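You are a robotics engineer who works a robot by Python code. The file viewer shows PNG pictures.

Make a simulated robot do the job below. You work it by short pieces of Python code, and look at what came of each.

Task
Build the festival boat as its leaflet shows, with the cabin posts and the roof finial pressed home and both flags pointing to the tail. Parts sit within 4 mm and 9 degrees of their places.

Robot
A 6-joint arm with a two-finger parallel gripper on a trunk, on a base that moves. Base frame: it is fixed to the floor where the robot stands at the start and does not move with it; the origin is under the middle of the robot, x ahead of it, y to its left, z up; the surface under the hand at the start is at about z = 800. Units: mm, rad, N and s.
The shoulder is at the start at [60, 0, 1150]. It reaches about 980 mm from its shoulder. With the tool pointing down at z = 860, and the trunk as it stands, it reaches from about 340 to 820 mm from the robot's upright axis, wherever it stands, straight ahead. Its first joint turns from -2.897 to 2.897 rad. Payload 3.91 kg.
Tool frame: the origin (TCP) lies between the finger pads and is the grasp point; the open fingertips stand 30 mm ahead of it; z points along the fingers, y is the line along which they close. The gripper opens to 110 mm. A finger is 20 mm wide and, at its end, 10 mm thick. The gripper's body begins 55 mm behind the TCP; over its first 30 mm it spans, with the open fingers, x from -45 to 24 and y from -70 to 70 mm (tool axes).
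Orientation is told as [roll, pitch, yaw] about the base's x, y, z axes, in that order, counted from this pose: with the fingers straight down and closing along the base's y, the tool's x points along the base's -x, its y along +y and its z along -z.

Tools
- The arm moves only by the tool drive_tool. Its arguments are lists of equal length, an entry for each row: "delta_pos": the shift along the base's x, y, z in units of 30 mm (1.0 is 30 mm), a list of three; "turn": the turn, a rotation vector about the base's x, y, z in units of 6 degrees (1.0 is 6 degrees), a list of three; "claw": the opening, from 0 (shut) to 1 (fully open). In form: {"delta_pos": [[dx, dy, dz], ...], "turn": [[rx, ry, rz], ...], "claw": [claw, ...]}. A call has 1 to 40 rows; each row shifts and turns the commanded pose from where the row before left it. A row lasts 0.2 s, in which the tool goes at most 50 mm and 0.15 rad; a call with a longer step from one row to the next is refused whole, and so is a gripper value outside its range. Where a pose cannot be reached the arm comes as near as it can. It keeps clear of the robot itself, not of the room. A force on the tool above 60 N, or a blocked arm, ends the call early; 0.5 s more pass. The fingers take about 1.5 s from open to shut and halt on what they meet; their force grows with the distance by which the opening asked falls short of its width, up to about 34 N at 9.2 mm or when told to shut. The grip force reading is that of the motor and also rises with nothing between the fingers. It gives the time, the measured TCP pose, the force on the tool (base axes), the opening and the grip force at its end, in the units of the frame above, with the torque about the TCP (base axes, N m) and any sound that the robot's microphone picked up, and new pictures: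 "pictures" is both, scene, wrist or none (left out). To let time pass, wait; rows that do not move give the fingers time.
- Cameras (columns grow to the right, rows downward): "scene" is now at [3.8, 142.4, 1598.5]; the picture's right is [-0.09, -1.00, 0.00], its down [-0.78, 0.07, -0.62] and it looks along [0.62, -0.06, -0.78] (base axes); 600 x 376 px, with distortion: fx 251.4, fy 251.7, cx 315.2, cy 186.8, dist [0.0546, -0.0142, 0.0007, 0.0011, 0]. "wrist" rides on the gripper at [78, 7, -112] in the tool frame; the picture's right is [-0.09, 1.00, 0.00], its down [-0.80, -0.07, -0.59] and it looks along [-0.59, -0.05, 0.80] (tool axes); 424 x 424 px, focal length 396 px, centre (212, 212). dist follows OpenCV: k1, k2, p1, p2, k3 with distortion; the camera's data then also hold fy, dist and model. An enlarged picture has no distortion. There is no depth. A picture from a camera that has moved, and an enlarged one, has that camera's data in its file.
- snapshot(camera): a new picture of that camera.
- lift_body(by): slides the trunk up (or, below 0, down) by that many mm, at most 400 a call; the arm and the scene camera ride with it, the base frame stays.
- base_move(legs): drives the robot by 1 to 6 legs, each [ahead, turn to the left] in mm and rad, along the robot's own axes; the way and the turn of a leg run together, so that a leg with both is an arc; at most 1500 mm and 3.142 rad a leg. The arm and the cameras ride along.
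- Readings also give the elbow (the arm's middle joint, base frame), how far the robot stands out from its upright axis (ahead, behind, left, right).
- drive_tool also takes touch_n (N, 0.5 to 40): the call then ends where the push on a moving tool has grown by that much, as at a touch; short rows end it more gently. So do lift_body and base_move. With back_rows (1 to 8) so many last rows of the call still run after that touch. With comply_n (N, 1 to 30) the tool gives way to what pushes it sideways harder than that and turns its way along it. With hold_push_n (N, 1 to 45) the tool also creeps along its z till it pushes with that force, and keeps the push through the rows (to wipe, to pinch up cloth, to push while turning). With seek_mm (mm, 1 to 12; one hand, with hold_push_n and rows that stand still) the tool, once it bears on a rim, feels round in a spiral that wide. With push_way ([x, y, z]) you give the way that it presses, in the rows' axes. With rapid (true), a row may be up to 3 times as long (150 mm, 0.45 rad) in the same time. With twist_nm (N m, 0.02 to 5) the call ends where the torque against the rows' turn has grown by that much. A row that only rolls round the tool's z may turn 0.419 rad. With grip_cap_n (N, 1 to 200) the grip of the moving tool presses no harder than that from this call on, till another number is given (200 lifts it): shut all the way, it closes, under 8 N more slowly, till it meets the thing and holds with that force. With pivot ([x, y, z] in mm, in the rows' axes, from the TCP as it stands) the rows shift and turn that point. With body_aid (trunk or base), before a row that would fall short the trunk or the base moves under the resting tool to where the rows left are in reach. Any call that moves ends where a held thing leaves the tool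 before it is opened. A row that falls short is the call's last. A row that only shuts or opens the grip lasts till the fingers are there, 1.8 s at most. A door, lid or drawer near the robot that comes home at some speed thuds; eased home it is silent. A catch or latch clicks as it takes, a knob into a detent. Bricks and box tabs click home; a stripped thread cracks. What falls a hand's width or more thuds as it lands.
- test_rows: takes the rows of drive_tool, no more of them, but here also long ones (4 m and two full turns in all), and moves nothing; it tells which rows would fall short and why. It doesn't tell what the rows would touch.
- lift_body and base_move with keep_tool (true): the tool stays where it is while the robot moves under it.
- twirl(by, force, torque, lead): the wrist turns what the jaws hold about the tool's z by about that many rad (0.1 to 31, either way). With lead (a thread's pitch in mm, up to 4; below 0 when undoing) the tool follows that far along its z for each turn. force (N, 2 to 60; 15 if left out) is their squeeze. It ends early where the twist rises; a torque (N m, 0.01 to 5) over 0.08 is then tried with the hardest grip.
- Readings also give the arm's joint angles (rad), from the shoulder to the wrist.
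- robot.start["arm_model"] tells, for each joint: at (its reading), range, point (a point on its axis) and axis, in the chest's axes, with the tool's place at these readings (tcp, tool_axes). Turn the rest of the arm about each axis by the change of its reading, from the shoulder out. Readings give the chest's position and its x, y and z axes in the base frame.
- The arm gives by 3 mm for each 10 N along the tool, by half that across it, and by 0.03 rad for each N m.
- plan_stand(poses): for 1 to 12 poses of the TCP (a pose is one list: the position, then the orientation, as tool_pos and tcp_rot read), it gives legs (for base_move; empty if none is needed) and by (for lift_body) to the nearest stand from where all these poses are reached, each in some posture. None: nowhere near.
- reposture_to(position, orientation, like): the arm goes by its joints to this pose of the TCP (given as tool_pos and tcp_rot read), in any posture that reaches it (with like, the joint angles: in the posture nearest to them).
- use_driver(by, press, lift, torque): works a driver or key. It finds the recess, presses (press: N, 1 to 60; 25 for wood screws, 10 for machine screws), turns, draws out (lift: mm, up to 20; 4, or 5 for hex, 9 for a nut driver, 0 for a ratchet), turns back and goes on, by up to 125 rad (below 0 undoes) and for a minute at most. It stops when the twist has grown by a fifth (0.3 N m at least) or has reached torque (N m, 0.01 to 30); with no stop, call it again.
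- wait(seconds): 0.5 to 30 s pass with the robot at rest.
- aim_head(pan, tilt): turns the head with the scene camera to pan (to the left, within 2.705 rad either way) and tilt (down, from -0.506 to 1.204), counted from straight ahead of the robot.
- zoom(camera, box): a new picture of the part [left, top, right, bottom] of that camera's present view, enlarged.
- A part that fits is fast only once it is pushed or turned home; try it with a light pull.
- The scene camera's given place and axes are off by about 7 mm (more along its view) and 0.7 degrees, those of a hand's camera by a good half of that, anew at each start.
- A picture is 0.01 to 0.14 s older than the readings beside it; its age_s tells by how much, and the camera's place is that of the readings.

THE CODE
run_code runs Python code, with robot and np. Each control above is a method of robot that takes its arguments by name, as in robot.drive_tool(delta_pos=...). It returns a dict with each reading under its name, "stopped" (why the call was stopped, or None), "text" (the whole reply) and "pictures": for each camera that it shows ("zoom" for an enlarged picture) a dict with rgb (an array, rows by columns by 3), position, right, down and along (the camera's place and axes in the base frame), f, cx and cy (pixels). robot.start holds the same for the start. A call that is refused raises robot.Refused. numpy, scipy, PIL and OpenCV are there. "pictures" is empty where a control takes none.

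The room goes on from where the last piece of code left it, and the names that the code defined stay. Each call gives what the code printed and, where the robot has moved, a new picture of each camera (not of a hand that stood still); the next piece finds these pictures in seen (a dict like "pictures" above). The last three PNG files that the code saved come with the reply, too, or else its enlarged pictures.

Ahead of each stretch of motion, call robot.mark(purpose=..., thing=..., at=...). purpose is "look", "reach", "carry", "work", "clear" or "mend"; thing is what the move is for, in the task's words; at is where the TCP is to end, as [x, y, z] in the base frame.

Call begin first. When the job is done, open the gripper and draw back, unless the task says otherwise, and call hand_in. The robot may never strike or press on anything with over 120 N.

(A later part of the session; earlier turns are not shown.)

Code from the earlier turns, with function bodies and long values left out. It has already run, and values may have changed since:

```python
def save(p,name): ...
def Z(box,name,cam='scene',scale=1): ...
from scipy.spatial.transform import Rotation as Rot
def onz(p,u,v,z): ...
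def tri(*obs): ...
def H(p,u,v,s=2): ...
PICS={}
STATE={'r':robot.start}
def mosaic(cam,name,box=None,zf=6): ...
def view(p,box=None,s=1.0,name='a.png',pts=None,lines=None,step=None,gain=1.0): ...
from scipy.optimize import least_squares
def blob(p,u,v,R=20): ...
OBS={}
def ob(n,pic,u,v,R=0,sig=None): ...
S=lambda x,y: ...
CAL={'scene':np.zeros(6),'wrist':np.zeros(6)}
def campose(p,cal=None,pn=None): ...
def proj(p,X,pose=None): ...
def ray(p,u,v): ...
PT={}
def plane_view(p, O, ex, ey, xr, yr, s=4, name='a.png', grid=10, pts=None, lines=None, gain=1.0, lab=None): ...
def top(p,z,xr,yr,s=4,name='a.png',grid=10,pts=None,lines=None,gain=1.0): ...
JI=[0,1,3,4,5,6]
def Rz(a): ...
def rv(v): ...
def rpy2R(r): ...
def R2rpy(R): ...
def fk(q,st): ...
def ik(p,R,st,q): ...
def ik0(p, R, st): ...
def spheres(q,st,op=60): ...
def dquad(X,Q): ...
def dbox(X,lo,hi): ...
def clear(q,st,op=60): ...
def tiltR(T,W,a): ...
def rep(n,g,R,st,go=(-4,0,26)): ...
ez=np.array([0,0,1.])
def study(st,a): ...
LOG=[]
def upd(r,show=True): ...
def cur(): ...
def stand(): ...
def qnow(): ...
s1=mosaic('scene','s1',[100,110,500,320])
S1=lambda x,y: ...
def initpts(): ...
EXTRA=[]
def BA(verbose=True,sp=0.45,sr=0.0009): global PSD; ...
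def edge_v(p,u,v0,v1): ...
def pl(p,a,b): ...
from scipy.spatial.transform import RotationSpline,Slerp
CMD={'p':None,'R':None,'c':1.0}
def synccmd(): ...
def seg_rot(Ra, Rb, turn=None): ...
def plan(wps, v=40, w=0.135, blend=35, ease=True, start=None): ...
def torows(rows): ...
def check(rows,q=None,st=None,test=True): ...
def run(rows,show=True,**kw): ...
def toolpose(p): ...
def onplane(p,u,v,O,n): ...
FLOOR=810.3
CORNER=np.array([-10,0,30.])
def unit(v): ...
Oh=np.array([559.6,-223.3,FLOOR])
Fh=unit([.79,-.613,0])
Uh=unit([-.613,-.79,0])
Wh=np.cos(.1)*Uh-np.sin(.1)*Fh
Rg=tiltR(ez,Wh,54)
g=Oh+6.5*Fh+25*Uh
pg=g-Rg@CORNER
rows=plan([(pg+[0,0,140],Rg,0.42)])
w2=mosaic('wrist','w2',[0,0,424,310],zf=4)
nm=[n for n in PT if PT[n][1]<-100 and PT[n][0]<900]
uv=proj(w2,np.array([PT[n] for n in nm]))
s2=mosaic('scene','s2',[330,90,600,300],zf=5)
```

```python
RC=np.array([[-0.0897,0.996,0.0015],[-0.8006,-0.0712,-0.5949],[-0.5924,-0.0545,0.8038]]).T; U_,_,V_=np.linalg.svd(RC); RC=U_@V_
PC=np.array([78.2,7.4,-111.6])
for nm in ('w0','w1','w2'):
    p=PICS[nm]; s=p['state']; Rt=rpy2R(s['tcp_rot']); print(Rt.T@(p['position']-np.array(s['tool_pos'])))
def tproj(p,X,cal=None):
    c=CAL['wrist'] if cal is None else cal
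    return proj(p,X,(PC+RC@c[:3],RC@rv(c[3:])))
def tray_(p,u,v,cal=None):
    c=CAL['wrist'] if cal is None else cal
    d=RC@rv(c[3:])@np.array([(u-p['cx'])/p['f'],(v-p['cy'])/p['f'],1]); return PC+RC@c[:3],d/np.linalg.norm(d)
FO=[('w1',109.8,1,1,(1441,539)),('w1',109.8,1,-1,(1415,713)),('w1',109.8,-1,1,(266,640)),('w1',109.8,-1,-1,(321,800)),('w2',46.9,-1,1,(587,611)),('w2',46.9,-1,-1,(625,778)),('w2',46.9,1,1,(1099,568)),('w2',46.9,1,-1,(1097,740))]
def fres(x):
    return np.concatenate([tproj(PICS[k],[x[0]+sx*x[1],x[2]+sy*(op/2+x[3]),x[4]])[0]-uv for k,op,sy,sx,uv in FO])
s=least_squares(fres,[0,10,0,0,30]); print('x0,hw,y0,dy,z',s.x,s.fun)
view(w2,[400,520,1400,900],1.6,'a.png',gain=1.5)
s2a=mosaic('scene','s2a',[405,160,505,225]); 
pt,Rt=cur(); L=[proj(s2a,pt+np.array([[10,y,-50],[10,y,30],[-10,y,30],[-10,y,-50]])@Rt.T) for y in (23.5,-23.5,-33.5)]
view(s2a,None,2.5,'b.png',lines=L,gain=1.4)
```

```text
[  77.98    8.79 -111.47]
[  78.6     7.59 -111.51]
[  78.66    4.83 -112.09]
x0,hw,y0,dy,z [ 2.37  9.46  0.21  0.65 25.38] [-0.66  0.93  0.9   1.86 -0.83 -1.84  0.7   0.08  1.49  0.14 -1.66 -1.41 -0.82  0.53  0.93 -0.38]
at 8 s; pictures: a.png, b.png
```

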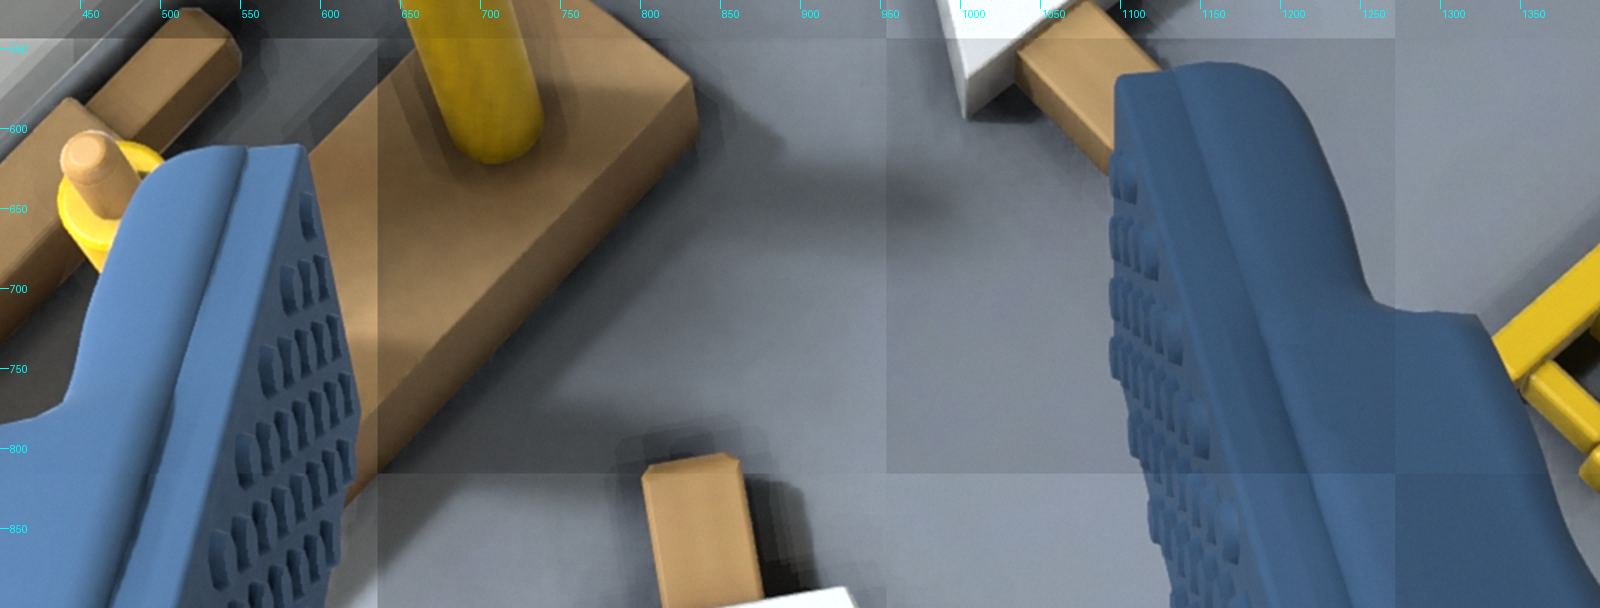

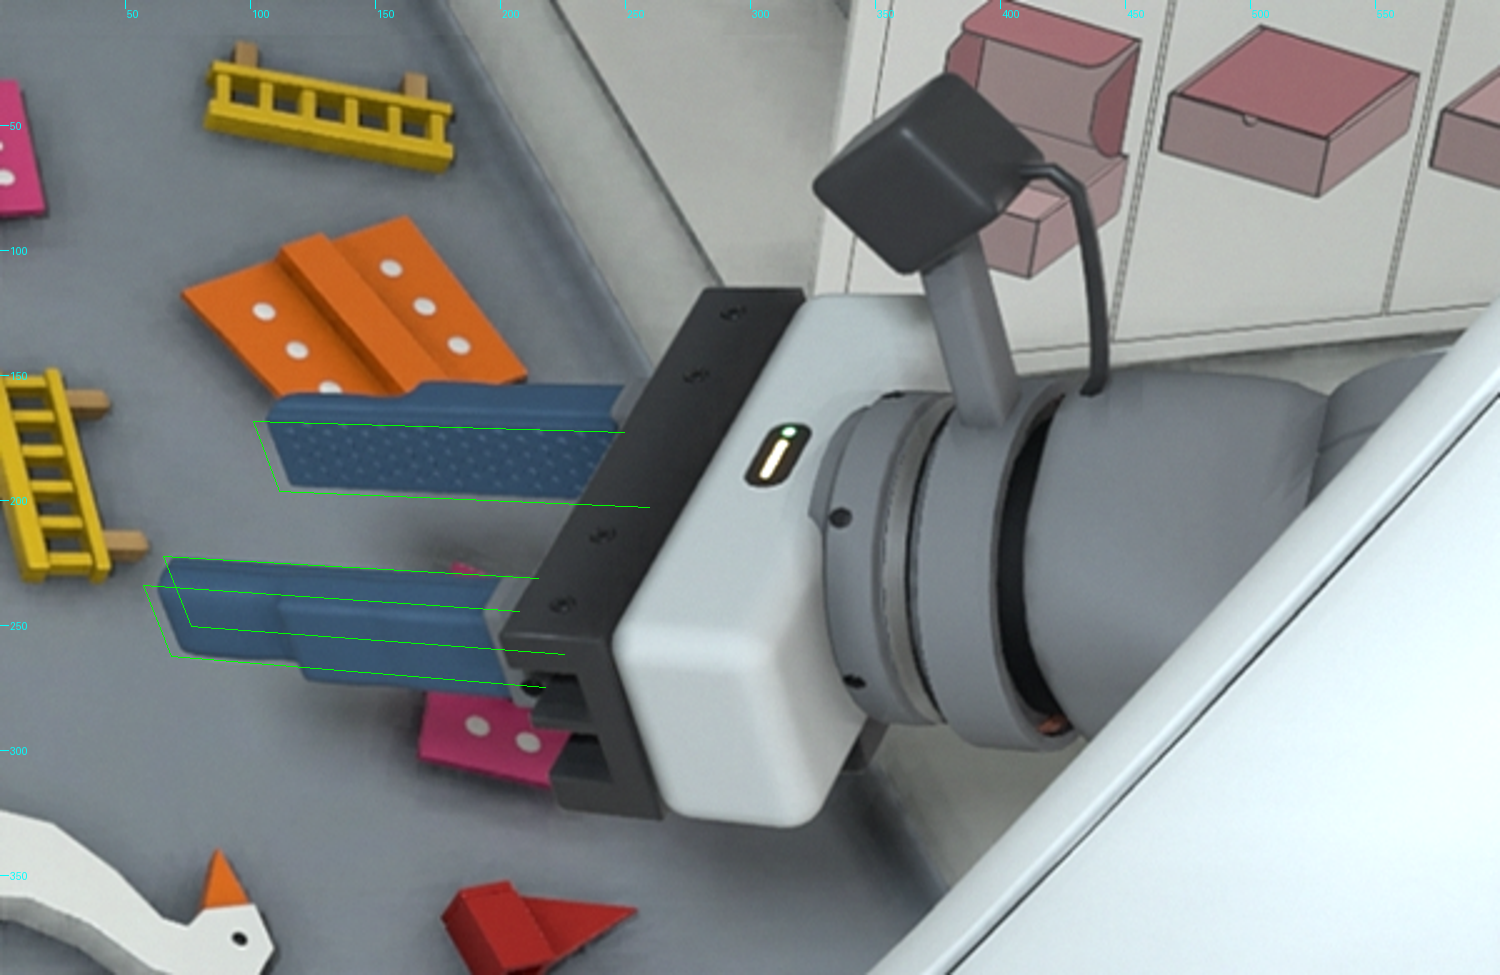

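```python
r2=robot.snapshot(camera='wrist'); print(r2.keys()); print(r2['text'])
print(r2['pictures']['wrist']['position'],seen['wrist']['position'],w2['position'])
r3=robot.wait(seconds=0.5); print(r3['text'])
r2=robot.snapshot(camera='wrist'); print(r2['pictures']['wrist']['position'])
print('cmd',CMD['p'],CMD['p']+CMD['R']@PC,R2rpy(CMD['R']).round(4).tolist())
for rr in (LOG[-1],r3,LOG[-2],robot.start):
    c=rr['chest position'];a=rr['chest axes']; p_,R_,_,_=fk(np.array(rr['joint angles'])[JI],(c[0],c[1],np.arctan2(a[0][1],a[0][0]),c[2])); print('fk',p_,rr['tool_pos'],c,R2rpy(R_).round(4).tolist(),rr['tcp_rot'])
```

```text
dict_keys(['stopped', 'text', 'taken', 'pictures'])
taken
[ 507.6 -295.5 1105.6] [ 507.6 -295.5 1105.6] [ 507.6 -295.5 1105.6]
time_s: 8.6
tool_pos: [534.6, -259.6, 976.1]
tcp_rot: [-0.001, 0.945, -2.331]
force: [0.8, 0.1, 0.3]
mean force: [0.06, -0.09, -0.03]
moment: [-0.02, -0.01, -0.02]
opening: 46.9
gripper_force: 0.1
joint angles: [0.946, 0.801, 0.0, 2.012, 1.178, 1.04, 0.377]
elbow: [328.3, -255.3, 1435.8]
trunk travel left (down, up): [-609.0, 1.0]
robot x, y, heading: [87.6, -0.9, 0.0]
stands out: [494.0, 260.0, 263.0, 447.0]
chest position: [86.2, 1.2, 1183.5]
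chest axes: [[1.0, 0.0, -0.0001], [0.0, 1.0, 0.0], [0.0001, 0.0, 1.0]]
head pan, tilt: [-0.094, 0.901]
[ 507.6 -295.6 1105.5]
cmd [ 536.74 -260.37  976.02] [ 511.57 -297.6  1104.89] [-0.0, 0.9425, -2.3307]
fk [ 534.73 -258.52  976.84] [534.7, -259.5, 976.2] [86.1, 1.4, 1183.5] [-0.0002, 0.9449, -2.3322] [-0.003, 0.945, -2.331]
fk [ 534.83 -258.72  976.84] [534.6, -259.6, 976.1] [86.2, 1.2, 1183.5] [-0.0002, 0.9449, -2.3322] [-0.001, 0.945, -2.331]
fk [ 471.15 -121.84 1182.82] [469.5, -121.7, 1183.4] [88.5, -0.3, 1182.9] [-0.0004, -0.0008, 0.0] [0.001, 0.001, 0.001]
fk [ 382.68 -121.8  1147.6 ] [382.3, -122.2, 1148.6] [0.4, -0.4, 1149.0] [0.0003, 0.0011, 0.0] [0.001, -0.001, 0.001]
at 9 s; pictures: scene, wrist
```

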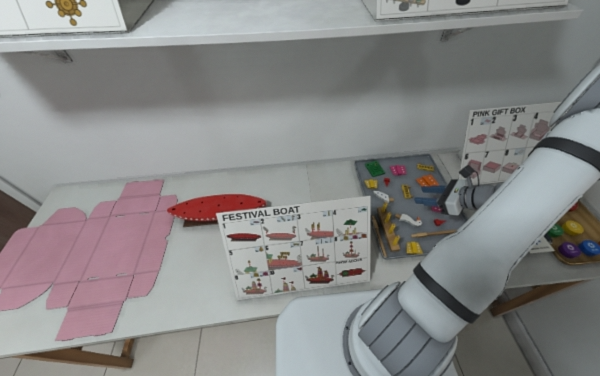

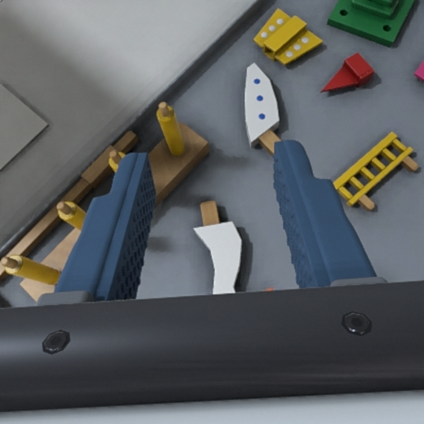

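```python
STATE['r']=r3; LOG.append({k:v for k,v in r3.items() if k!='pictures'})
STANDS=[[0,0,0,1150.]]  # start
def chest_of(s): c=s['chest position'];a=s['chest axes']; return np.array([c[0],c[1],np.arctan2(a[0][1],a[0][0]),c[2]])
def mean_stand(s):
    c=chest_of(s); L=[];seenq=set()
    for l in LOG+[robot.start]:
        c2=chest_of(l)
        if np.linalg.norm((c2-c)[[0,1,3]])<7 and abs(c2[2]-c[2])<0.006 and l.get('epoch',EPOCH(l))==EPOCH(s):
            key=tuple(np.round(l['joint angles'],2))
            if key not in seenq: seenq.add(key); L.append(c2)
    return np.mean(L,0),len(L)
BASE_T=[2.0]
def EPOCH(l): return sum(l['time_s']>t for t in BASE_T)
def fused(s,camp=None):
    st,n=mean_stand(s); pf,Rf,_,_=fk(np.array(s['joint angles'])[JI],st)
    Rs=[Rf,rpy2R(s['tcp_rot'])]; w=[1,1]
    if camp is not None:
        R=np.array([camp['right0'],camp['down0'],camp['along0']]).T; U,_,Vt=np.linalg.svd(R); Rs.append(U@Vt@RC.T); w.append(1)
    R=Rot.from_matrix(np.array(Rs)).mean(w).as_matrix()
    P=[pf,np.array(s['tool_pos'])]; w=[1/(0.5+1/n),1.3]
    if camp is not None: P.append(camp['position0']-R@PC); w.append(0.8)
    return np.average(P,0,w),R
def fixpic(p):
    if 'position0' not in p:
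        for k in ('position','right','down','along'): p[k+'0']=np.array(p[k])
    if p['cam']=='wrist':
        pt,Rt=fused(p['state'],p); p['position']=pt+Rt@PC; M=Rt@RC; p['right'],p['down'],p['along']=M[:,0],M[:,1],M[:,2]; p['tool']=(pt,Rt)
def wpic(name,box=[0,0,424,310],zf=4):
    p=mosaic('wrist',name,box,zf); fixpic(p); return p
for k in ('w0','w1','w2'): fixpic(PICS[k]); print(PICS[k]['tool'][0],PICS[k]['state']['tool_pos'])
def fingers(cw,cs,pn,P):
    return np.concatenate([(tproj(PICS[k],[sx*9.5,sy*(op/2+0.65),29.5],cw)[0]-uv)/4 for k,op,sy,sx,uv in FO])
EXTRA[:]=[fingers]
BA(2,sp=0.7); print(fingers(CAL['wrist'],0,0,0)*4)
for n in ['t1','t3','yf1','eye','headc','headb','beak','standc','post1','hp1','hH','hT','seamB','leafTL','leafTR','mn1','o1','yn1']: print(n,PT[n].round(1),PSD[n].round(1))
```

```text
[ 382.42 -121.72 1148.3 ] [382.3, -122.2, 1148.6]
[ 469.57 -121.44 1183.3 ] [469.5, -121.7, 1183.4]
[ 534.65 -259.09  976.48] [534.7, -259.5, 976.2]
wrist [-0.84 -3.14  5.3   6.06  2.74  3.21] +- [0.28 0.24 0.49 1.15 1.4  2.3 ]
scene [ 2.64  2.14 -0.84 -1.51 -5.74  2.12] +- [1.54 1.46 2.17 1.39 1.78 2.51]
s0 55 rms 0.25 [-0.07  0.04 -0.12 -0.16 -0.09  0.04] []
s0f 7 rms 0.24 [-0.07  0.04 -0.12 -0.16 -0.09  0.04] []
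s1 66 rms 0.40 [ 0.01 -0.12  0.09  0.23  0.11 -0.02] []
s1f 7 rms 0.23 [ 0.01 -0.12  0.09  0.23  0.11 -0.02] []
w0 39 rms 0.36 [ 0.09  0.36  0.39  0.03 -0.22  0.07] []
w1 38 rms 0.29 [ 0.15  0.16 -0.56  0.18  0.27 -0.02] []
w2 21 rms 0.25 [-0.18 -0.45  0.18 -0.14 -0.07  0.07] []
[-1.63  0.55 -0.2   1.91 -0.7  -2.46  0.83  0.08  1.63 -0.45 -1.6  -1.42 -1.16  0.05  0.46 -0.36]
t1 [ 674.  -163.8  815.7] [1.1 0.6 1.5]
t3 [ 651.5 -189.   815.7] [1.1 0.6 1.5]
yf1 [ 736.3 -136.3  812.4] [1.4 0.7 1.5]
eye [ 526.7 -281.1  815.3] [0.9 0.7 1.7]
headc [ 569.4 -231.1  815. ] [0.9 0.6 1.6]
headb [ 546.2 -212.9  814.2] [0.8 0.6 1.7]
beak [ 553.5 -286.   812.8] [0.9 0.7 1.7]
standc [529.4 -46.4 801.9] [0.8 0.8 1.6]
post1 [ 448.9 -162.5  880.6] [0.6 0.6 1.2]
hp1 [669.2 572.2 850.2] [4.8 4.  5.8]
Traceback (most recent call last):
  File "code27", line 36, in <module>
    for n in ['t1','t3','yf1','eye','headc','headb','beak','standc','post1','hp1','hH','hT','seamB','leafTL','leafTR','mn1','o1','yn1']: print(n,PT[n].round(1),PSD[n].round(1))
                                                                                                                                                 ~~^^^
KeyError: 'hH'
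at 9 s; pictures: none, as the robot has not moved
```

```python
FLOOR=803.3
def Pz(p,u,v,z): return onplane(p,u,v,[0,0,z],ez)
a_,b_=Pz(w2,929,887,815),Pz(w2,775,913,815); Fh=unit(a_-b_); Uh=np.cross(Fh,ez); Oh=(a_+b_)/2; Oh[2]=FLOOR
print(Oh,Fh,Uh,np.linalg.norm(a_-b_))
for uv in [(965,963),(957,1062),(932,1148),(842,995),(860,1080)]: d=Pz(w2,*uv,815)-Oh; print(round(d@Fh,1),round(d@Uh,1))
Wh=np.cos(.1)*Uh-np.sin(.1)*Fh
Rg=tiltR(ez,Wh,54); g=Oh+6.7*Fh+25*Uh
pg=g-Rg@CORNER
rows=plan([(pg+[0,0,25],Rg,0.38)],v=35); check(rows)
robot.mark(purpose='reach',thing='swan head',at=pg.tolist())
r=run(rows)
w3=wpic('w3')
nm=[n for n in PT if PT[n][1]<-100 and PT[n][0]<900]
uv=proj(w3,np.array([PT[n] for n in nm])); print([(i,n) for i,n in enumerate(nm) if 0<uv[i,0]<1696 and 0<uv[i,1]<1240])
view(w3,None,1,'a.png',pts=uv)
```

```text
[ 557.78 -222.21  803.3 ] [ 0.79 -0.61  0.  ] [-0.61 -0.79  0.  ] 29.417538704713163
18.8 15.6
14.1 33.5
7.1 48.0
-4.6 17.7
-3.8 33.8
rows 5 end q [0.95 1.09 1.89 1.28 0.98 0.19] lim 0.57 dq 0.07 err 0.0 minbend 0.98 {}
  test: every row is in reach
t=10.4 stop: None | p [ 535.3 -258.7  855.2] rpy [0.004, 0.942, -2.326] F [-0.8, 0.3, -0.3] M [-0.01, 0.02, 0.0] open 42.1 gf 0.0
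    joints allow a turn about the tool's z of: [2.793, -3.142]
   err p [0.28 0.67 1.18] rot mrad [-1.96 -1.38  3.01] q [0.94 1.09 1.89 1.28 0.98 0.18]
[(6, 'eye'), (18, 'beak'), (27, 'headc'), (48, 'headb')]
at 10 s; pictures: scene, wrist, a.png
```

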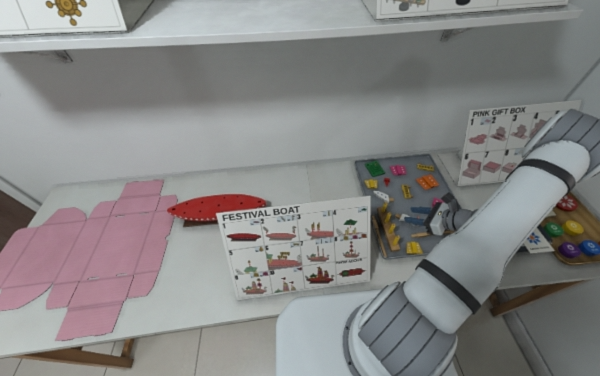

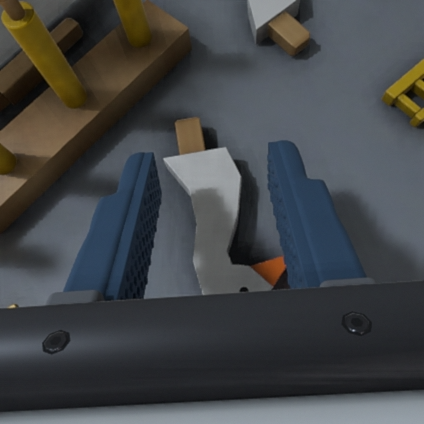

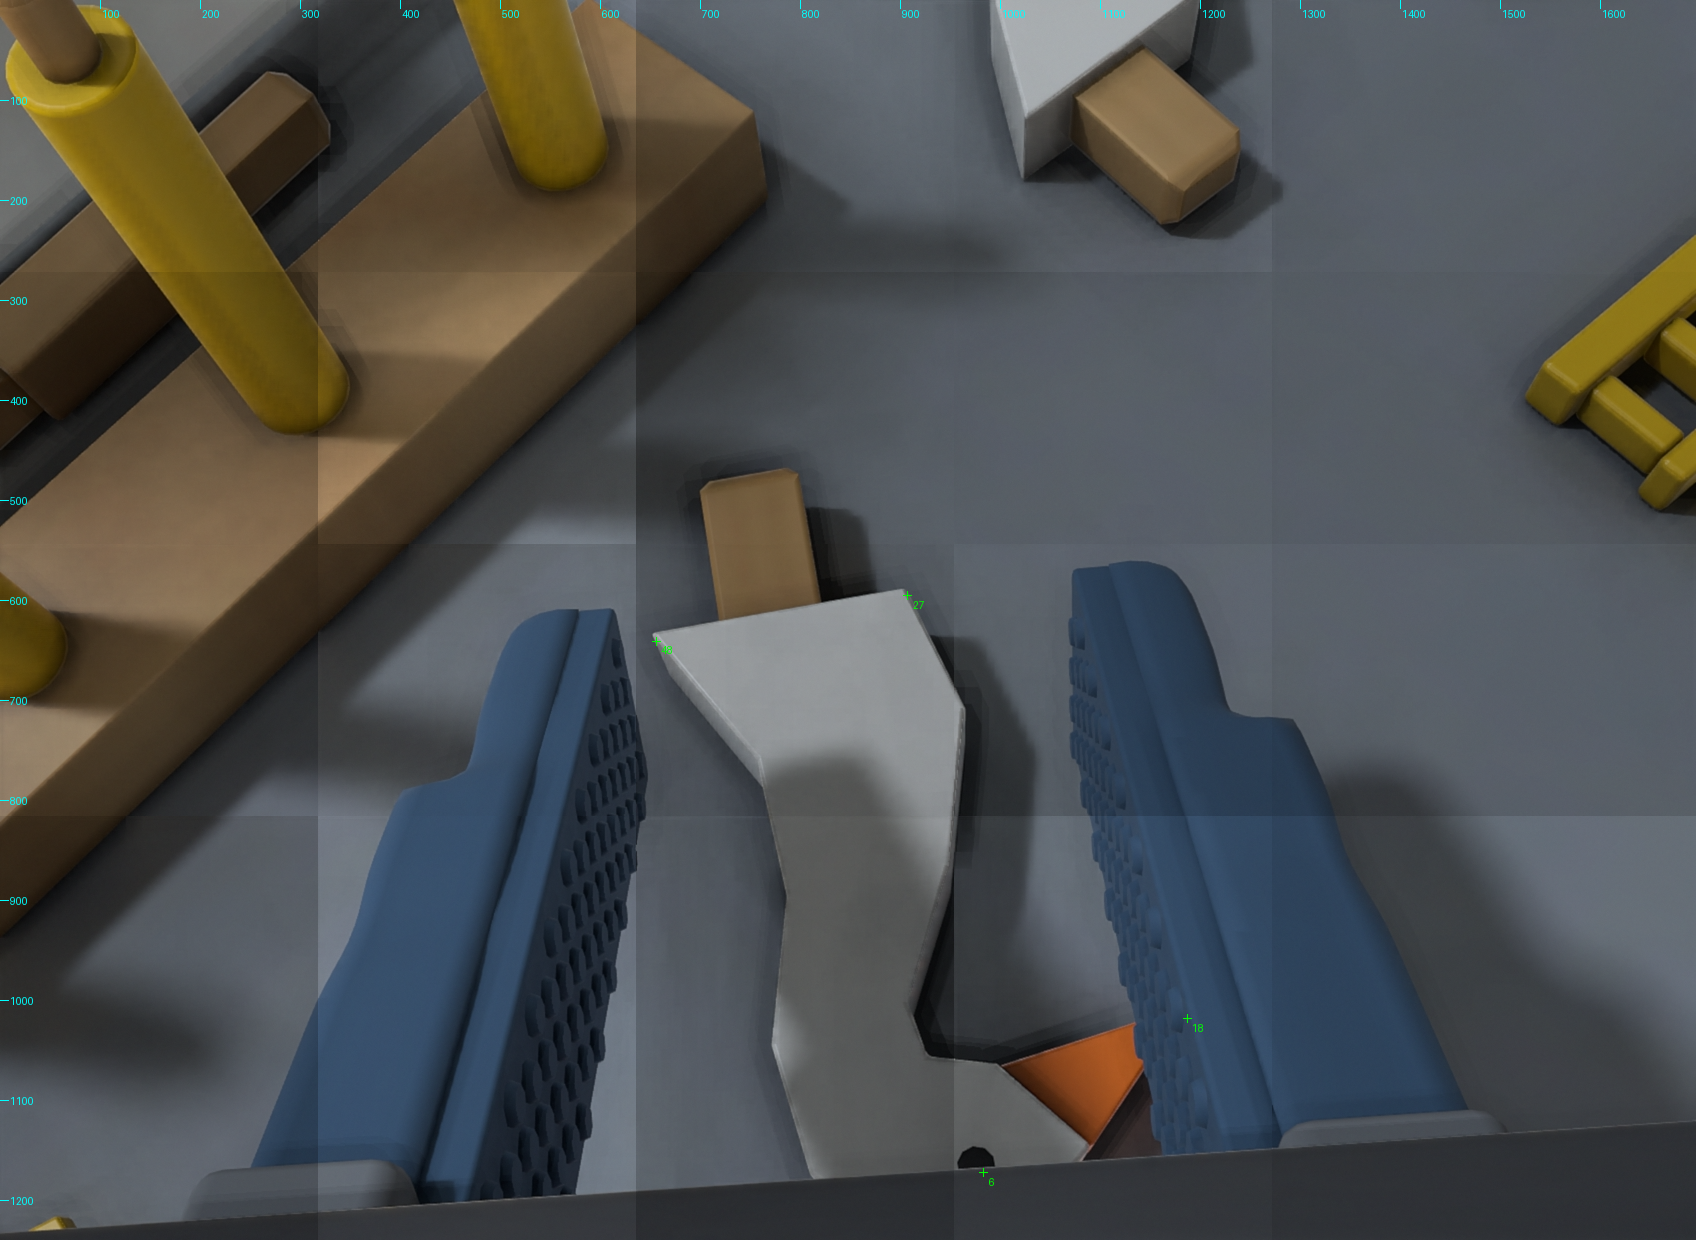

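```python
ob('headc','w3',905,589,sig=2);ob('headb','w3',653,633,sig=2);ob('eye','w3',976,1163,sig=3)
ob('tailb','w3',1027,117,sig=2);ob('tailb','w2',1004,565,sig=2);ob('tailb','w1',660,600,sig=2)
ob('tailb0','w3',1026,180,sig=2);ob('tailb0','w2',1003,594,sig=2);ob('tailb0','w1',661,585,sig=2)
ob('racke','w3',752,111,sig=2);ob('racke','w2',831,569,sig=2);ob('racke','w1',720,530,sig=2)
BA(1,sp=0.7)
for n in ['eye','headc','headb','tailb','tailb0','racke']: print(n,PT[n].round(1),PSD[n].round(1))
a_,b_=Pz(w3,905,589,815),Pz(w3,653,633,815); Fh=unit(a_-b_); Uh=np.cross(Fh,ez); Oh=(a_+b_)/2; Oh[2]=FLOOR
g=Oh+6.7*Fh+25*Uh; pg2=g-Rg@CORNER; print(pg2-pg); pg=pg2
rows=plan([(pg+[0,0,4],Rg,None)],v=15,ease=False); r=run(rows)
rows=plan([(pg+[0,0,-2.5],Rg,None)],v=1.0,ease=False); r=run(rows,touch_n=2.5)
pt,Rt=fused(r); print('corner',pt+Rt@CORNER)
```

```text
wrist [-0.87 -3.12  5.26  6.05  3.    3.25] +- [0.26 0.24 0.49 1.09 1.3  2.23]
scene [ 2.57  2.01 -0.98 -1.6  -6.06  2.05] +- [1.5  1.44 1.86 1.34 1.67 2.45]
w2 24 rms 0.30 [-0.05 -0.19  0.1  -0.05 -0.03  0.07] []
w3 6 rms 0.23 [-0.27 -0.58  0.14 -0.09 -0.03  0.11] []
eye [ 526.6 -280.6  815.7] [0.6 0.5 1.2]
headc [ 569.6 -230.8  814.9] [0.6 0.5 1.2]
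headb [ 546.3 -212.6  814.4] [0.6 0.5 1.2]
tailb [ 629.5 -196.8  814. ] [0.9 0.6 1.3]
tailb0 [ 628.9 -197.6  803.6] [0.9 0.6 1.4]
racke [ 604.1 -173.2  819.7] [0.8 0.7 1.2]
[0.29 0.32 0.  ]
t=11.2 stop: None | p [ 532.9 -258.7  834.3] rpy [0.004, 0.942, -2.326] F [0.3, 0.2, -0.2] M [0.0, -0.01, 0.03] open 42.1 gf 0.1
    joints allow a turn about the tool's z of: [2.793, -3.142]
   err p [-2.4   0.35  1.28] rot mrad [-1.96 -1.38  3.01] q [0.95 1.14 1.86 1.29 0.97 0.16]
t=13.1 stop: stopped in row 7: the force on the tool changed by as much as was asked; the commanded pose now lies on the row's line, as far along as the tool got | p [ 533.7 -257.5  829.8] rpy [0.003, 0.943, -2.327] F [0.3, 0.0, 1.2] M [0.05, 0.03, 0.01] open 42.1 gf 0.0
    joints allow a turn about the tool's z of: [2.793, -3.142] / stopped in row 7: the force on the tool changed by as much as was asked; the commanded pose now lies on the row's line, as far along as the tool got
   err p [-1.6   1.55  3.28] rot mrad [-0.83 -1.64  2.81] q [0.94 1.15 1.86 1.29 0.97 0.16]
corner [ 546.83 -244.06  803.8 ]
at 13 s; pictures: scene, wrist
```

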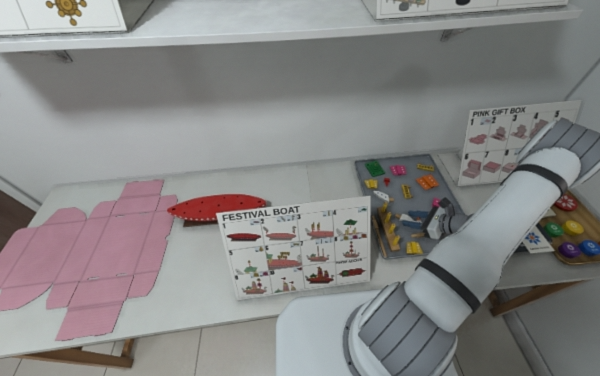

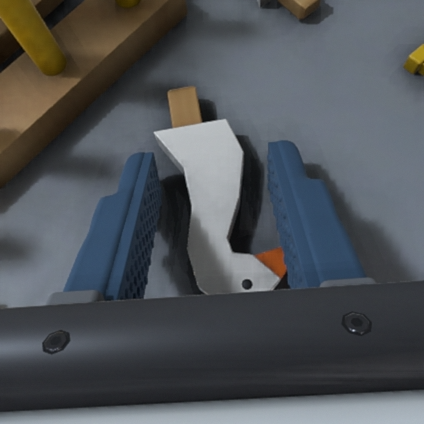

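```python
FLOOR=803.6
w4=wpic('w4',[100,60,330,310])
def resync():
    CMD['p'],CMD['R']=fused(STATE['r'])
def synccmd(): resync()
resync(); CMD['R']=Rg; CMD['p'][:2]=pg[:2]
p1=CMD['p']+[0,0,0.9]
r=run([(p1,Rg,0.38),(p1,Rg,0.0),(p1,Rg,0.0)])
w5=wpic('w5',[100,60,330,310])
view(w4,None,1,'a.png');view(w5,None,1,'b.png')
```

```text
t=14.1 stop: None | p [ 534.7 -258.8  831.3] rpy [0.003, 0.943, -2.327] F [0.2, 0.0, 2.8] M [-0.04, 0.01, 0.0] open 17.5 gf 34.4
    mean force: [0.13, 0.21, 1.98] / joints allow a turn about the tool's z of: [2.793, -3.142]
   err p [-0.6   0.25  0.88] rot mrad [-0.83 -1.64  2.81] q [0.94 1.15 1.86 1.29 0.97 0.16]
at 14 s; pictures: scene, wrist, a.png, b.png
```

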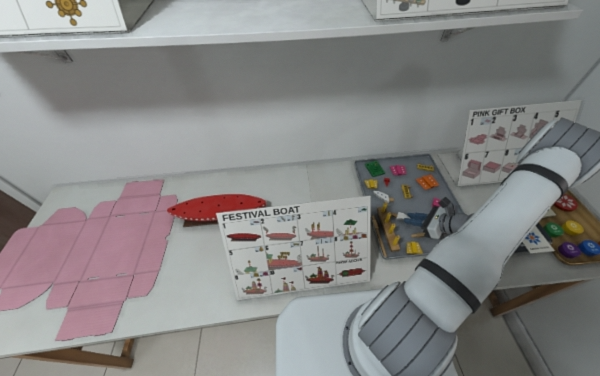

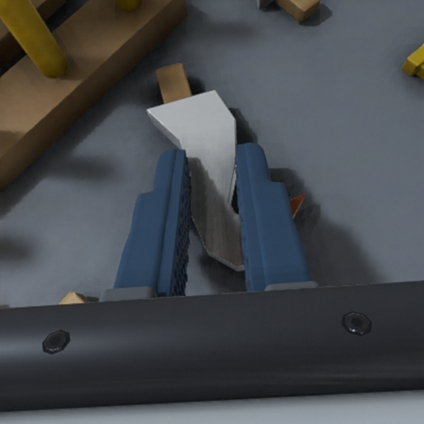

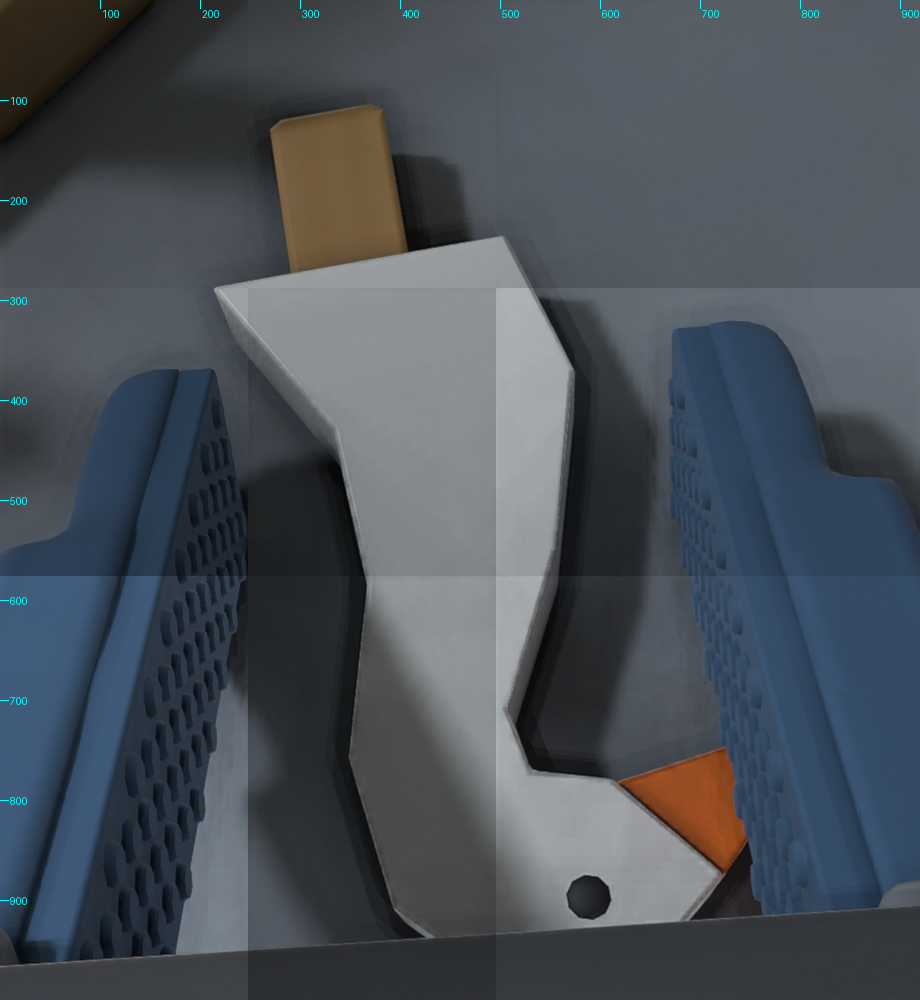

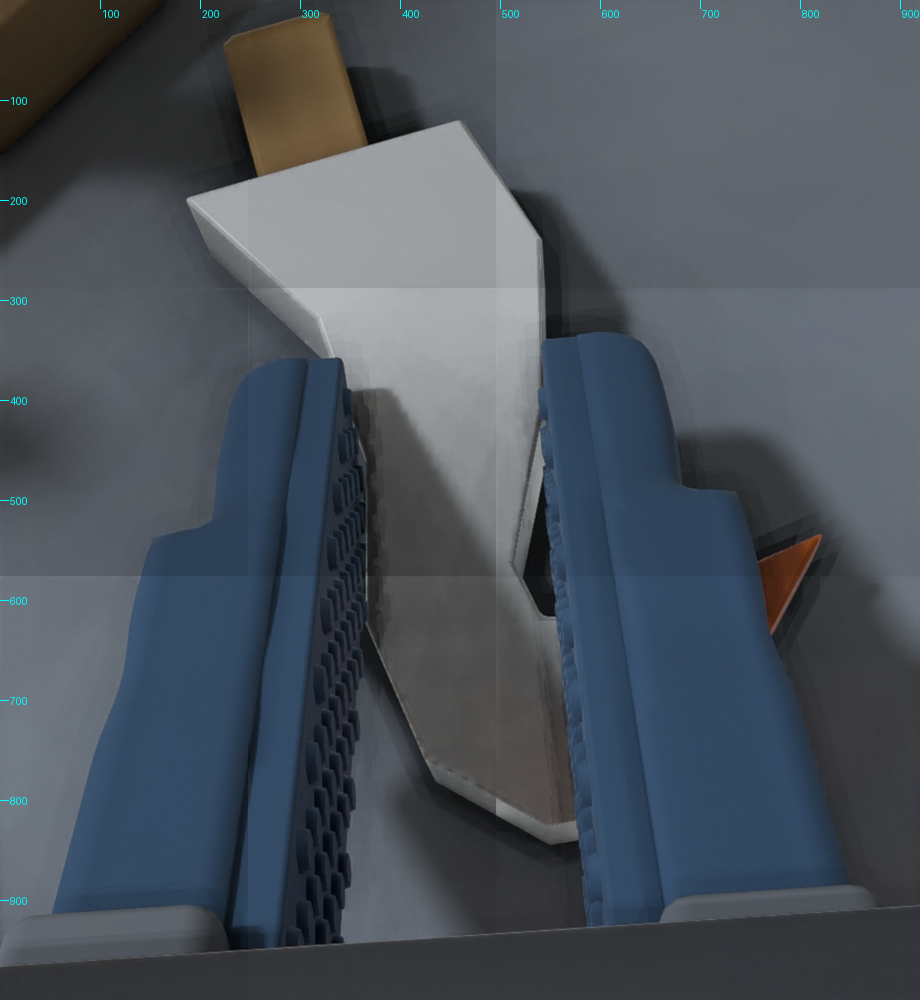

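```python
ZT=815.3
a_,b_=Pz(w4,503,237,ZT),Pz(w4,216,290,ZT); Fh=unit(a_-b_); Uh=np.cross(Fh,ez); Oh=(a_+b_)/2; Oh[2]=ZT-6
# part frame: columns F, N(thickness), U
Mh=np.c_[Fh,np.cross(Uh,Fh),Uh]; print(Mh)
loc=lambda uv,z:Mh.T@(Pz(w4,*uv,z)-Oh)
HM=dict(ba=loc((216,290),ZT),bf=loc((503,237),ZT),ch=loc((571,371),ZT),th=loc((505,708),ZT),a1=loc((339,430),ZT),a3=loc((352,755),ZT),a4=loc((396,908),ZT),pa=loc((271,129),ZT-2.3),pf=loc((382,111),ZT-2.3),pa0=loc((292,273),ZT-2.3),pf0=loc((408,252),ZT-2.3),beak=Mh.T@(PT['beak']-Oh),ba0=loc((240,345),ZT-12),eye=loc((588,897),ZT+.3))
for k,v in HM.items(): print(k,v)
def pnp(obs,R0,t0,prior=None):
    # obs: (projfun, Xlocal, uv, sigma); returns pose (R,t)
    def res(x):
        R=rv(x[3:]/100)@R0; t=t0+x[:3]
        e=[(f(R@np.array(X,float)+t)[0]-uv)/s for f,X,uv,s in obs]
        if prior is not None: e.append(x/prior)
        return np.concatenate(e)
    s=least_squares(res,np.zeros(6)); sd=np.sqrt(np.diag(np.linalg.inv(s.jac.T@s.jac)))
    print('pnp rms %.2f sd mm'%np.sqrt((s.fun**2).mean()),sd[:3],'deg',np.degrees(sd[3:]/100))
    return rv(s.x[3:]/100)@R0,t0+s.x[:3]
f=lambda X:proj(w5,X)
R_,t_=pnp([(f,HM[k],np.array(uv),2) for k,uv in dict(ba=(188,200),bf=(460,121),ch=(539,240),th=(513,567),a1=(321,318),a4=(431,759),pa=(224,43),pf=(330,17),beak=(822,535)).items()],Mh,Oh)
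print('shift',Mh.T@(t_-Oh),'rot deg about F,N,U',np.degrees(Mh.T@Rot.from_matrix(R_@Mh.T).as_rotvec()))
s3=mosaic('scene','s3',[370,185,470,247]); view(s3,None,3,'a.png',gain=1.3,pts=proj(s3,np.array(list(HM.values()))@R_.T+t_))
```

```text
[[ 0.8  0.  -0.6]
 [-0.6  0.  -0.8]
 [ 0.   1.   0. ]]
ba [-14.56   6.     0.  ]
bf [14.56  6.   -0.  ]
ch [18.41  6.   15.79]
th [ 6.27  6.   47.56]
a1 [-4.61  6.   17.51]
a3 [-8.06  6.   49.34]
a4 [-6.26  6.   63.52]
pa [ -6.86   3.7  -19.04]
pf [  4.94   3.7  -18.72]
pa0 [-6.98  3.7  -1.7 ]
pf0 [ 4.98  3.7  -1.66]
beak [35.93  3.28 53.48]
ba0 [-14.49  -6.    -0.03]
eye [10.37  6.3  65.53]
pnp rms 1.16 sd mm [0.19 0.21 0.38] deg [0.43 0.74 0.14]
shift [ -0.89  -0.8  -14.04] rot deg about F,N,U [2.   6.14 1.22]
at 14 s; pictures: a.png
```

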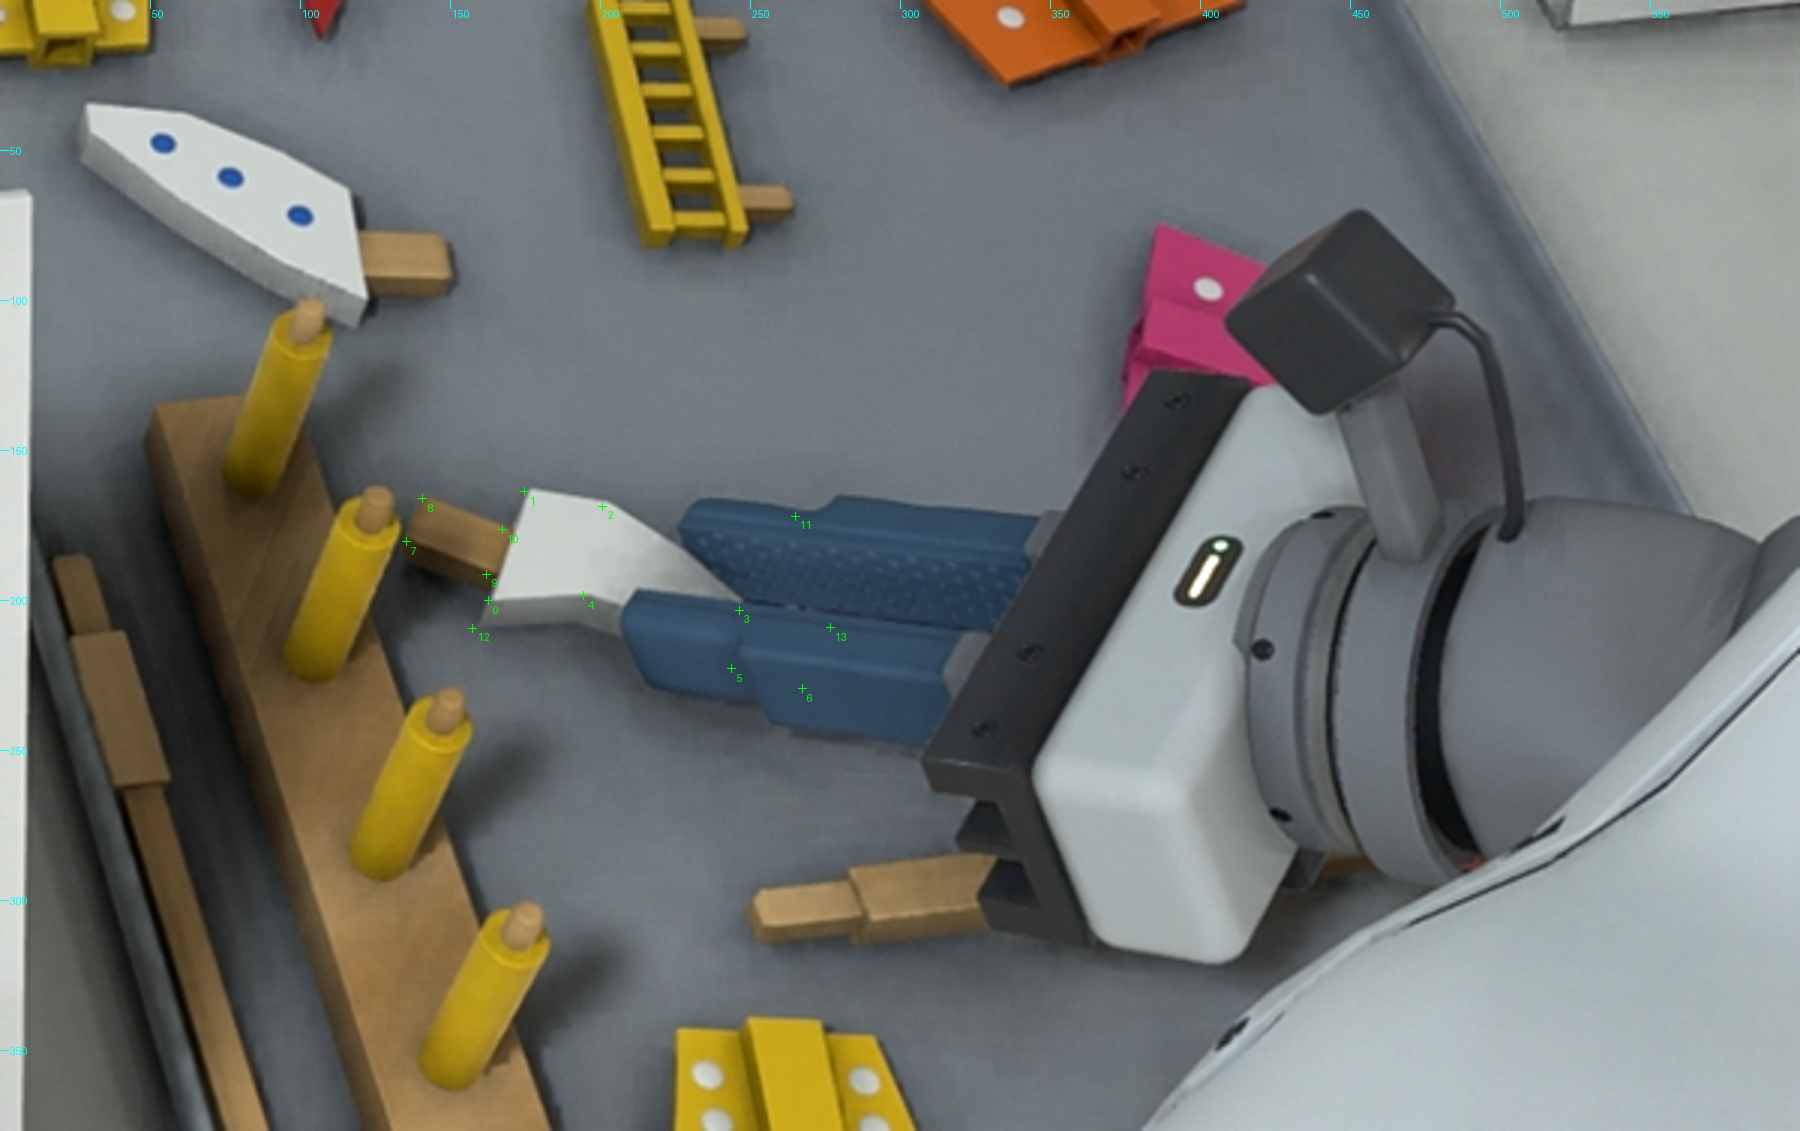

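```python
pt,Rt=w5['tool']; HR=Rt.T@R_; Ht=Rt.T@(t_-pt)   # part pose in the tool
DECK=850.
HOLE={n:Pz(s1,*OBS[n]['s1'][:2],DECK) for n in ['hT','hp1','hp2','hp3','hp4','hr1','hr2','hM','hF','hH']}
for n,v in HOLE.items(): print(n,v)
FB=unit(HOLE['hH']-HOLE['hT']); MB=np.c_[FB,np.cross(ez,FB),ez]; print(FB)
def place_pose(target,local,M=None):
    # tool pose that puts the part's point `local` at target, with the part's axes M
    M=MB if M is None else M; R=M@HR.T
    return np.array(target)-R@(Ht+HR@np.array(local,float)),R
PEG=np.array([-1,0,-20.])
pp,Rp=place_pose(HOLE['hH']+[-4,0,45],PEG); print(pp,Rp)
mid=seg_rot(Rg,Rp)
rows=plan([(CMD['p']+[-5,-8,50],None,None),(CMD['p']+[20,0,150],mid(.15),None),([665,-90,1030],mid(.55),None),(pp+[0,-90,30],mid(.92),None),(pp,Rp,None)],v=42,blend=60)
q=check(rows)
```

```text
hT [649.53 614.65 850.  ]
hp1 [669.44 572.86 850.  ]
hp2 [669.84 517.9  850.  ]
hp3 [629.94 572.47 850.  ]
hp4 [630.25 517.57 850.  ]
hr1 [683.49 438.15 850.  ]
hr2 [684.1  390.24 850.  ]
hM [650.39 454.81 850.  ]
hF [651.16 371.98 850.  ]
hH [651.76 304.9  850.  ]
[ 0.01 -1.    0.  ]
[672.43 304.69 971.32] [[ 0.79 -0.01 -0.62]
 [-0.14 -0.98 -0.17]
 [-0.6   0.22 -0.77]]
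rows 21 end q [-0.48  1.25  0.81  0.14  1.75  3.68] lim -0.67 dq 0.71 err 0.0 minbend 0.28 {'leaf': 73, 'wall': 22, 'shelf': 36}
  test: would fall short: row 12, 13, 14, 15, 16, 17, 18, 19, 20 (row 12: joint 6 at its end (1 is at the shoulder); short by 12.0 mm and 0.035 rad; another posture of the arm reaches the last pose; with body_aid the robot looks for a place from which the rows are in reach)
at 14 s; pictures: scene, wrist
```

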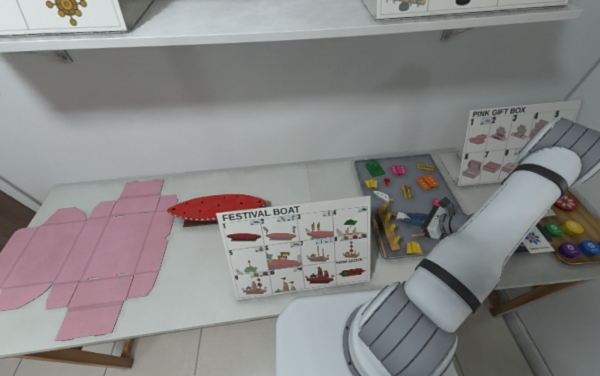

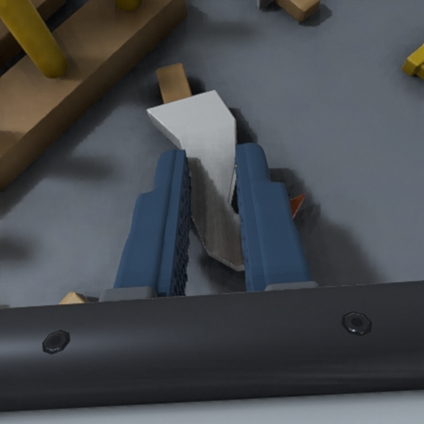

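```python
def planq(wps,v=42,w=0.14,wq=0.2,h=1.5,st=None,start=None):
    # wps: ('l'|'j', p, R, claw) or ('q', q, None, claw)
    st=st or stand(); p0,R0_,c0=start[:3] if start else (CMD['p'],CMD['R'],CMD['c'])
    q=ik(p0,R0_,st,start[3] if start else qnow())[0]; P=[p0];Rs=[R0_];C=[c0];t=[0.];Qs=[q]
    for kind,p1,R1,c1 in wps:
        R1=Rs[-1] if R1 is None else R1; c1=C[-1] if c1 is None else c1; pa,Ra,ca,qa=P[-1],Rs[-1],C[-1],Qs[-1]
        if kind=='j':
            qb,D=ik0(np.array(p1,float),R1,st); assert qb is not None,('out of reach',D)
        elif kind=='q': qb=np.array(p1)
        else: f=Slerp([0,1],Rot.from_matrix([Ra,R1]))
        for s in np.linspace(0,1,41)[1:]:
            if kind=='l': p=pa+(np.array(p1)-pa)*s;R=f(s).as_matrix();q=ik(p,R,st,Qs[-1])[0]
            else:
                q=qa+(qb-qa)*s;p,R=fk(q,st)[:2]
                if s==1 and kind=='j': p,R=np.array(p1,float),R1
            t.append(t[-1]+max(np.linalg.norm(p-P[-1])/v,Rot.from_matrix(R@Rs[-1].T).magnitude()/w,np.abs(q-Qs[-1]).max()/wq,1e-6));P.append(p);Rs.append(R);C.append(ca+(c1-ca)*s);Qs.append(q)
    t=np.array(t);Qu=Rot.from_matrix(np.array(Rs)).as_quat()
    for i in range(1,len(Qu)):
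        if Qu[i]@Qu[i-1]<0:Qu[i]*=-1
    X=np.c_[np.array(P),Qu,C];T=t[-1];n=int(np.ceil(T+h));rows=[]
    for k in range(1,n+1):
        tt=(k/n)*(T+h)+np.linspace(-h,0,15); x=np.array([np.interp(tt,t,X[:,j]).mean() for j in range(8)])
        rows.append((x[:3],Rot.from_quat(x[3:7]).as_matrix(),float(np.clip(x[7],0,1))))
    return rows
def showpath(rows,every=2):
    for p,R,c in rows[::every]: print(p.round(),R[:,2].round(2),R[:,0].round(2),round(c,2))
rows=planq([('l',CMD['p']+[-5,-8,60],None,None),('l',CMD['p']+[5,-8,130],None,None),('j',pp+[-15,-30,70],Rp,None),('l',pp,Rp,None)])
check(rows);showpath(rows)
```

```text
rows 42 end q [-0.48  1.25  0.81  0.14  1.75 -2.61] lim 0.25 dq 0.10 err 0.0 minbend 0.98 {'wall': 18, 'shelf': 37}
[ 534. -261.  844.] [ 0.56  0.59 -0.59] [0.41 0.43 0.81] 0.0
[ 535. -267.  923.] [ 0.56  0.59 -0.59] [0.41 0.43 0.81] 0.0
[ 553. -255.  963.] [ 0.52  0.62 -0.58] [0.29 0.51 0.81] 0.0
[ 575. -230.  966.] [ 0.44  0.68 -0.58] [0.06 0.62 0.78] 0.0
[ 595. -204.  970.] [ 0.36  0.73 -0.58] [-0.19  0.66  0.72] 0.0
[ 613. -177.  974.] [ 0.26  0.77 -0.58] [-0.44  0.63  0.64] 0.0
[ 628. -149.  977.] [ 0.16  0.8  -0.58] [-0.66  0.53  0.54] 0.0
[ 642. -119.  981.] [ 0.06  0.81 -0.59] [-0.83  0.36  0.42] 0.0
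[653. -89. 984.] [-0.05  0.8  -0.6 ] [-0.94  0.16  0.29] 0.0
[662. -59. 987.] [-0.16  0.77 -0.61] [-0.98 -0.08  0.15] 0.0
[669. -28. 990.] [-0.26  0.73 -0.63] [-0.95 -0.32  0.02] 0.0
[675.   3. 994.] [-0.36  0.68 -0.64] [-0.84 -0.54 -0.1 ] 0.0
[679.  34. 998.] [-0.44  0.61 -0.66] [-0.66 -0.72 -0.22] 0.0
[ 681.   66. 1002.] [-0.52  0.52 -0.68] [-0.44 -0.84 -0.32] 0.0
[ 682.   98. 1006.] [-0.58  0.43 -0.7 ] [-0.18 -0.9  -0.4 ] 0.0
[ 681.  131. 1011.] [-0.62  0.32 -0.71] [ 0.08 -0.88 -0.47] 0.0
[ 678.  164. 1017.] [-0.65  0.21 -0.73] [ 0.33 -0.79 -0.52] 0.0
[ 674.  198. 1024.] [-0.66  0.09 -0.74] [ 0.54 -0.63 -0.56] 0.0
[ 668.  232. 1031.] [-0.65 -0.03 -0.76] [ 0.69 -0.43 -0.58] 0.0
[ 660.  268. 1037.] [-0.63 -0.14 -0.77] [ 0.78 -0.19 -0.6 ] 0.0
[670. 299. 984.] [-0.62 -0.17 -0.77] [ 0.79 -0.14 -0.6 ] 0.0
at 14 s; pictures: none, as the robot has not moved
```

```python
pp2=pp+[-8,0,0]
rows=planq([('l',CMD['p']+[-5,-8,60],None,None),('l',CMD['p']+[5,-8,110],None,None),('j',pp2+[-10,-20,50],Rp,None),('l',pp2,Rp,None)],w=0.148,v=45)
check(rows)
robot.mark(purpose='carry',thing='swan head',at=(pp+[0,0,-65]).tolist())
r=run(rows)
w6=wpic('w6'); view(w6,None,1,'a.png',pts=proj(w6,np.array(list(HOLE.values()))))
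s4=mosaic('scene','s4',[160,110,320,235]); view(s4,None,1.8,'b.png',gain=1.2)
```

```text
rows 39 end q [-0.48  1.23  0.87  0.14  1.72 -2.61] lim 0.28 dq 0.10 err 0.0 minbend 0.98 {'wall': 18, 'shelf': 50}
  test: every row is in reach
t=23.1 stop: None | p [663.9 305.3 970.2] rpy [0.274, -0.65, 2.97] F [0.5, 0.7, 0.0] M [-0.02, 0.02, 0.01] open 17.5 gf 33.5
    joints allow a turn about the tool's z of: [5.585, -0.349]
   err p [-0.53  0.61 -1.12] rot mrad [0.11 4.44 1.69] q [-0.48  1.23  0.87  0.14  1.72 -2.61]
at 23 s; pictures: scene, wrist, a.png, b.png
```

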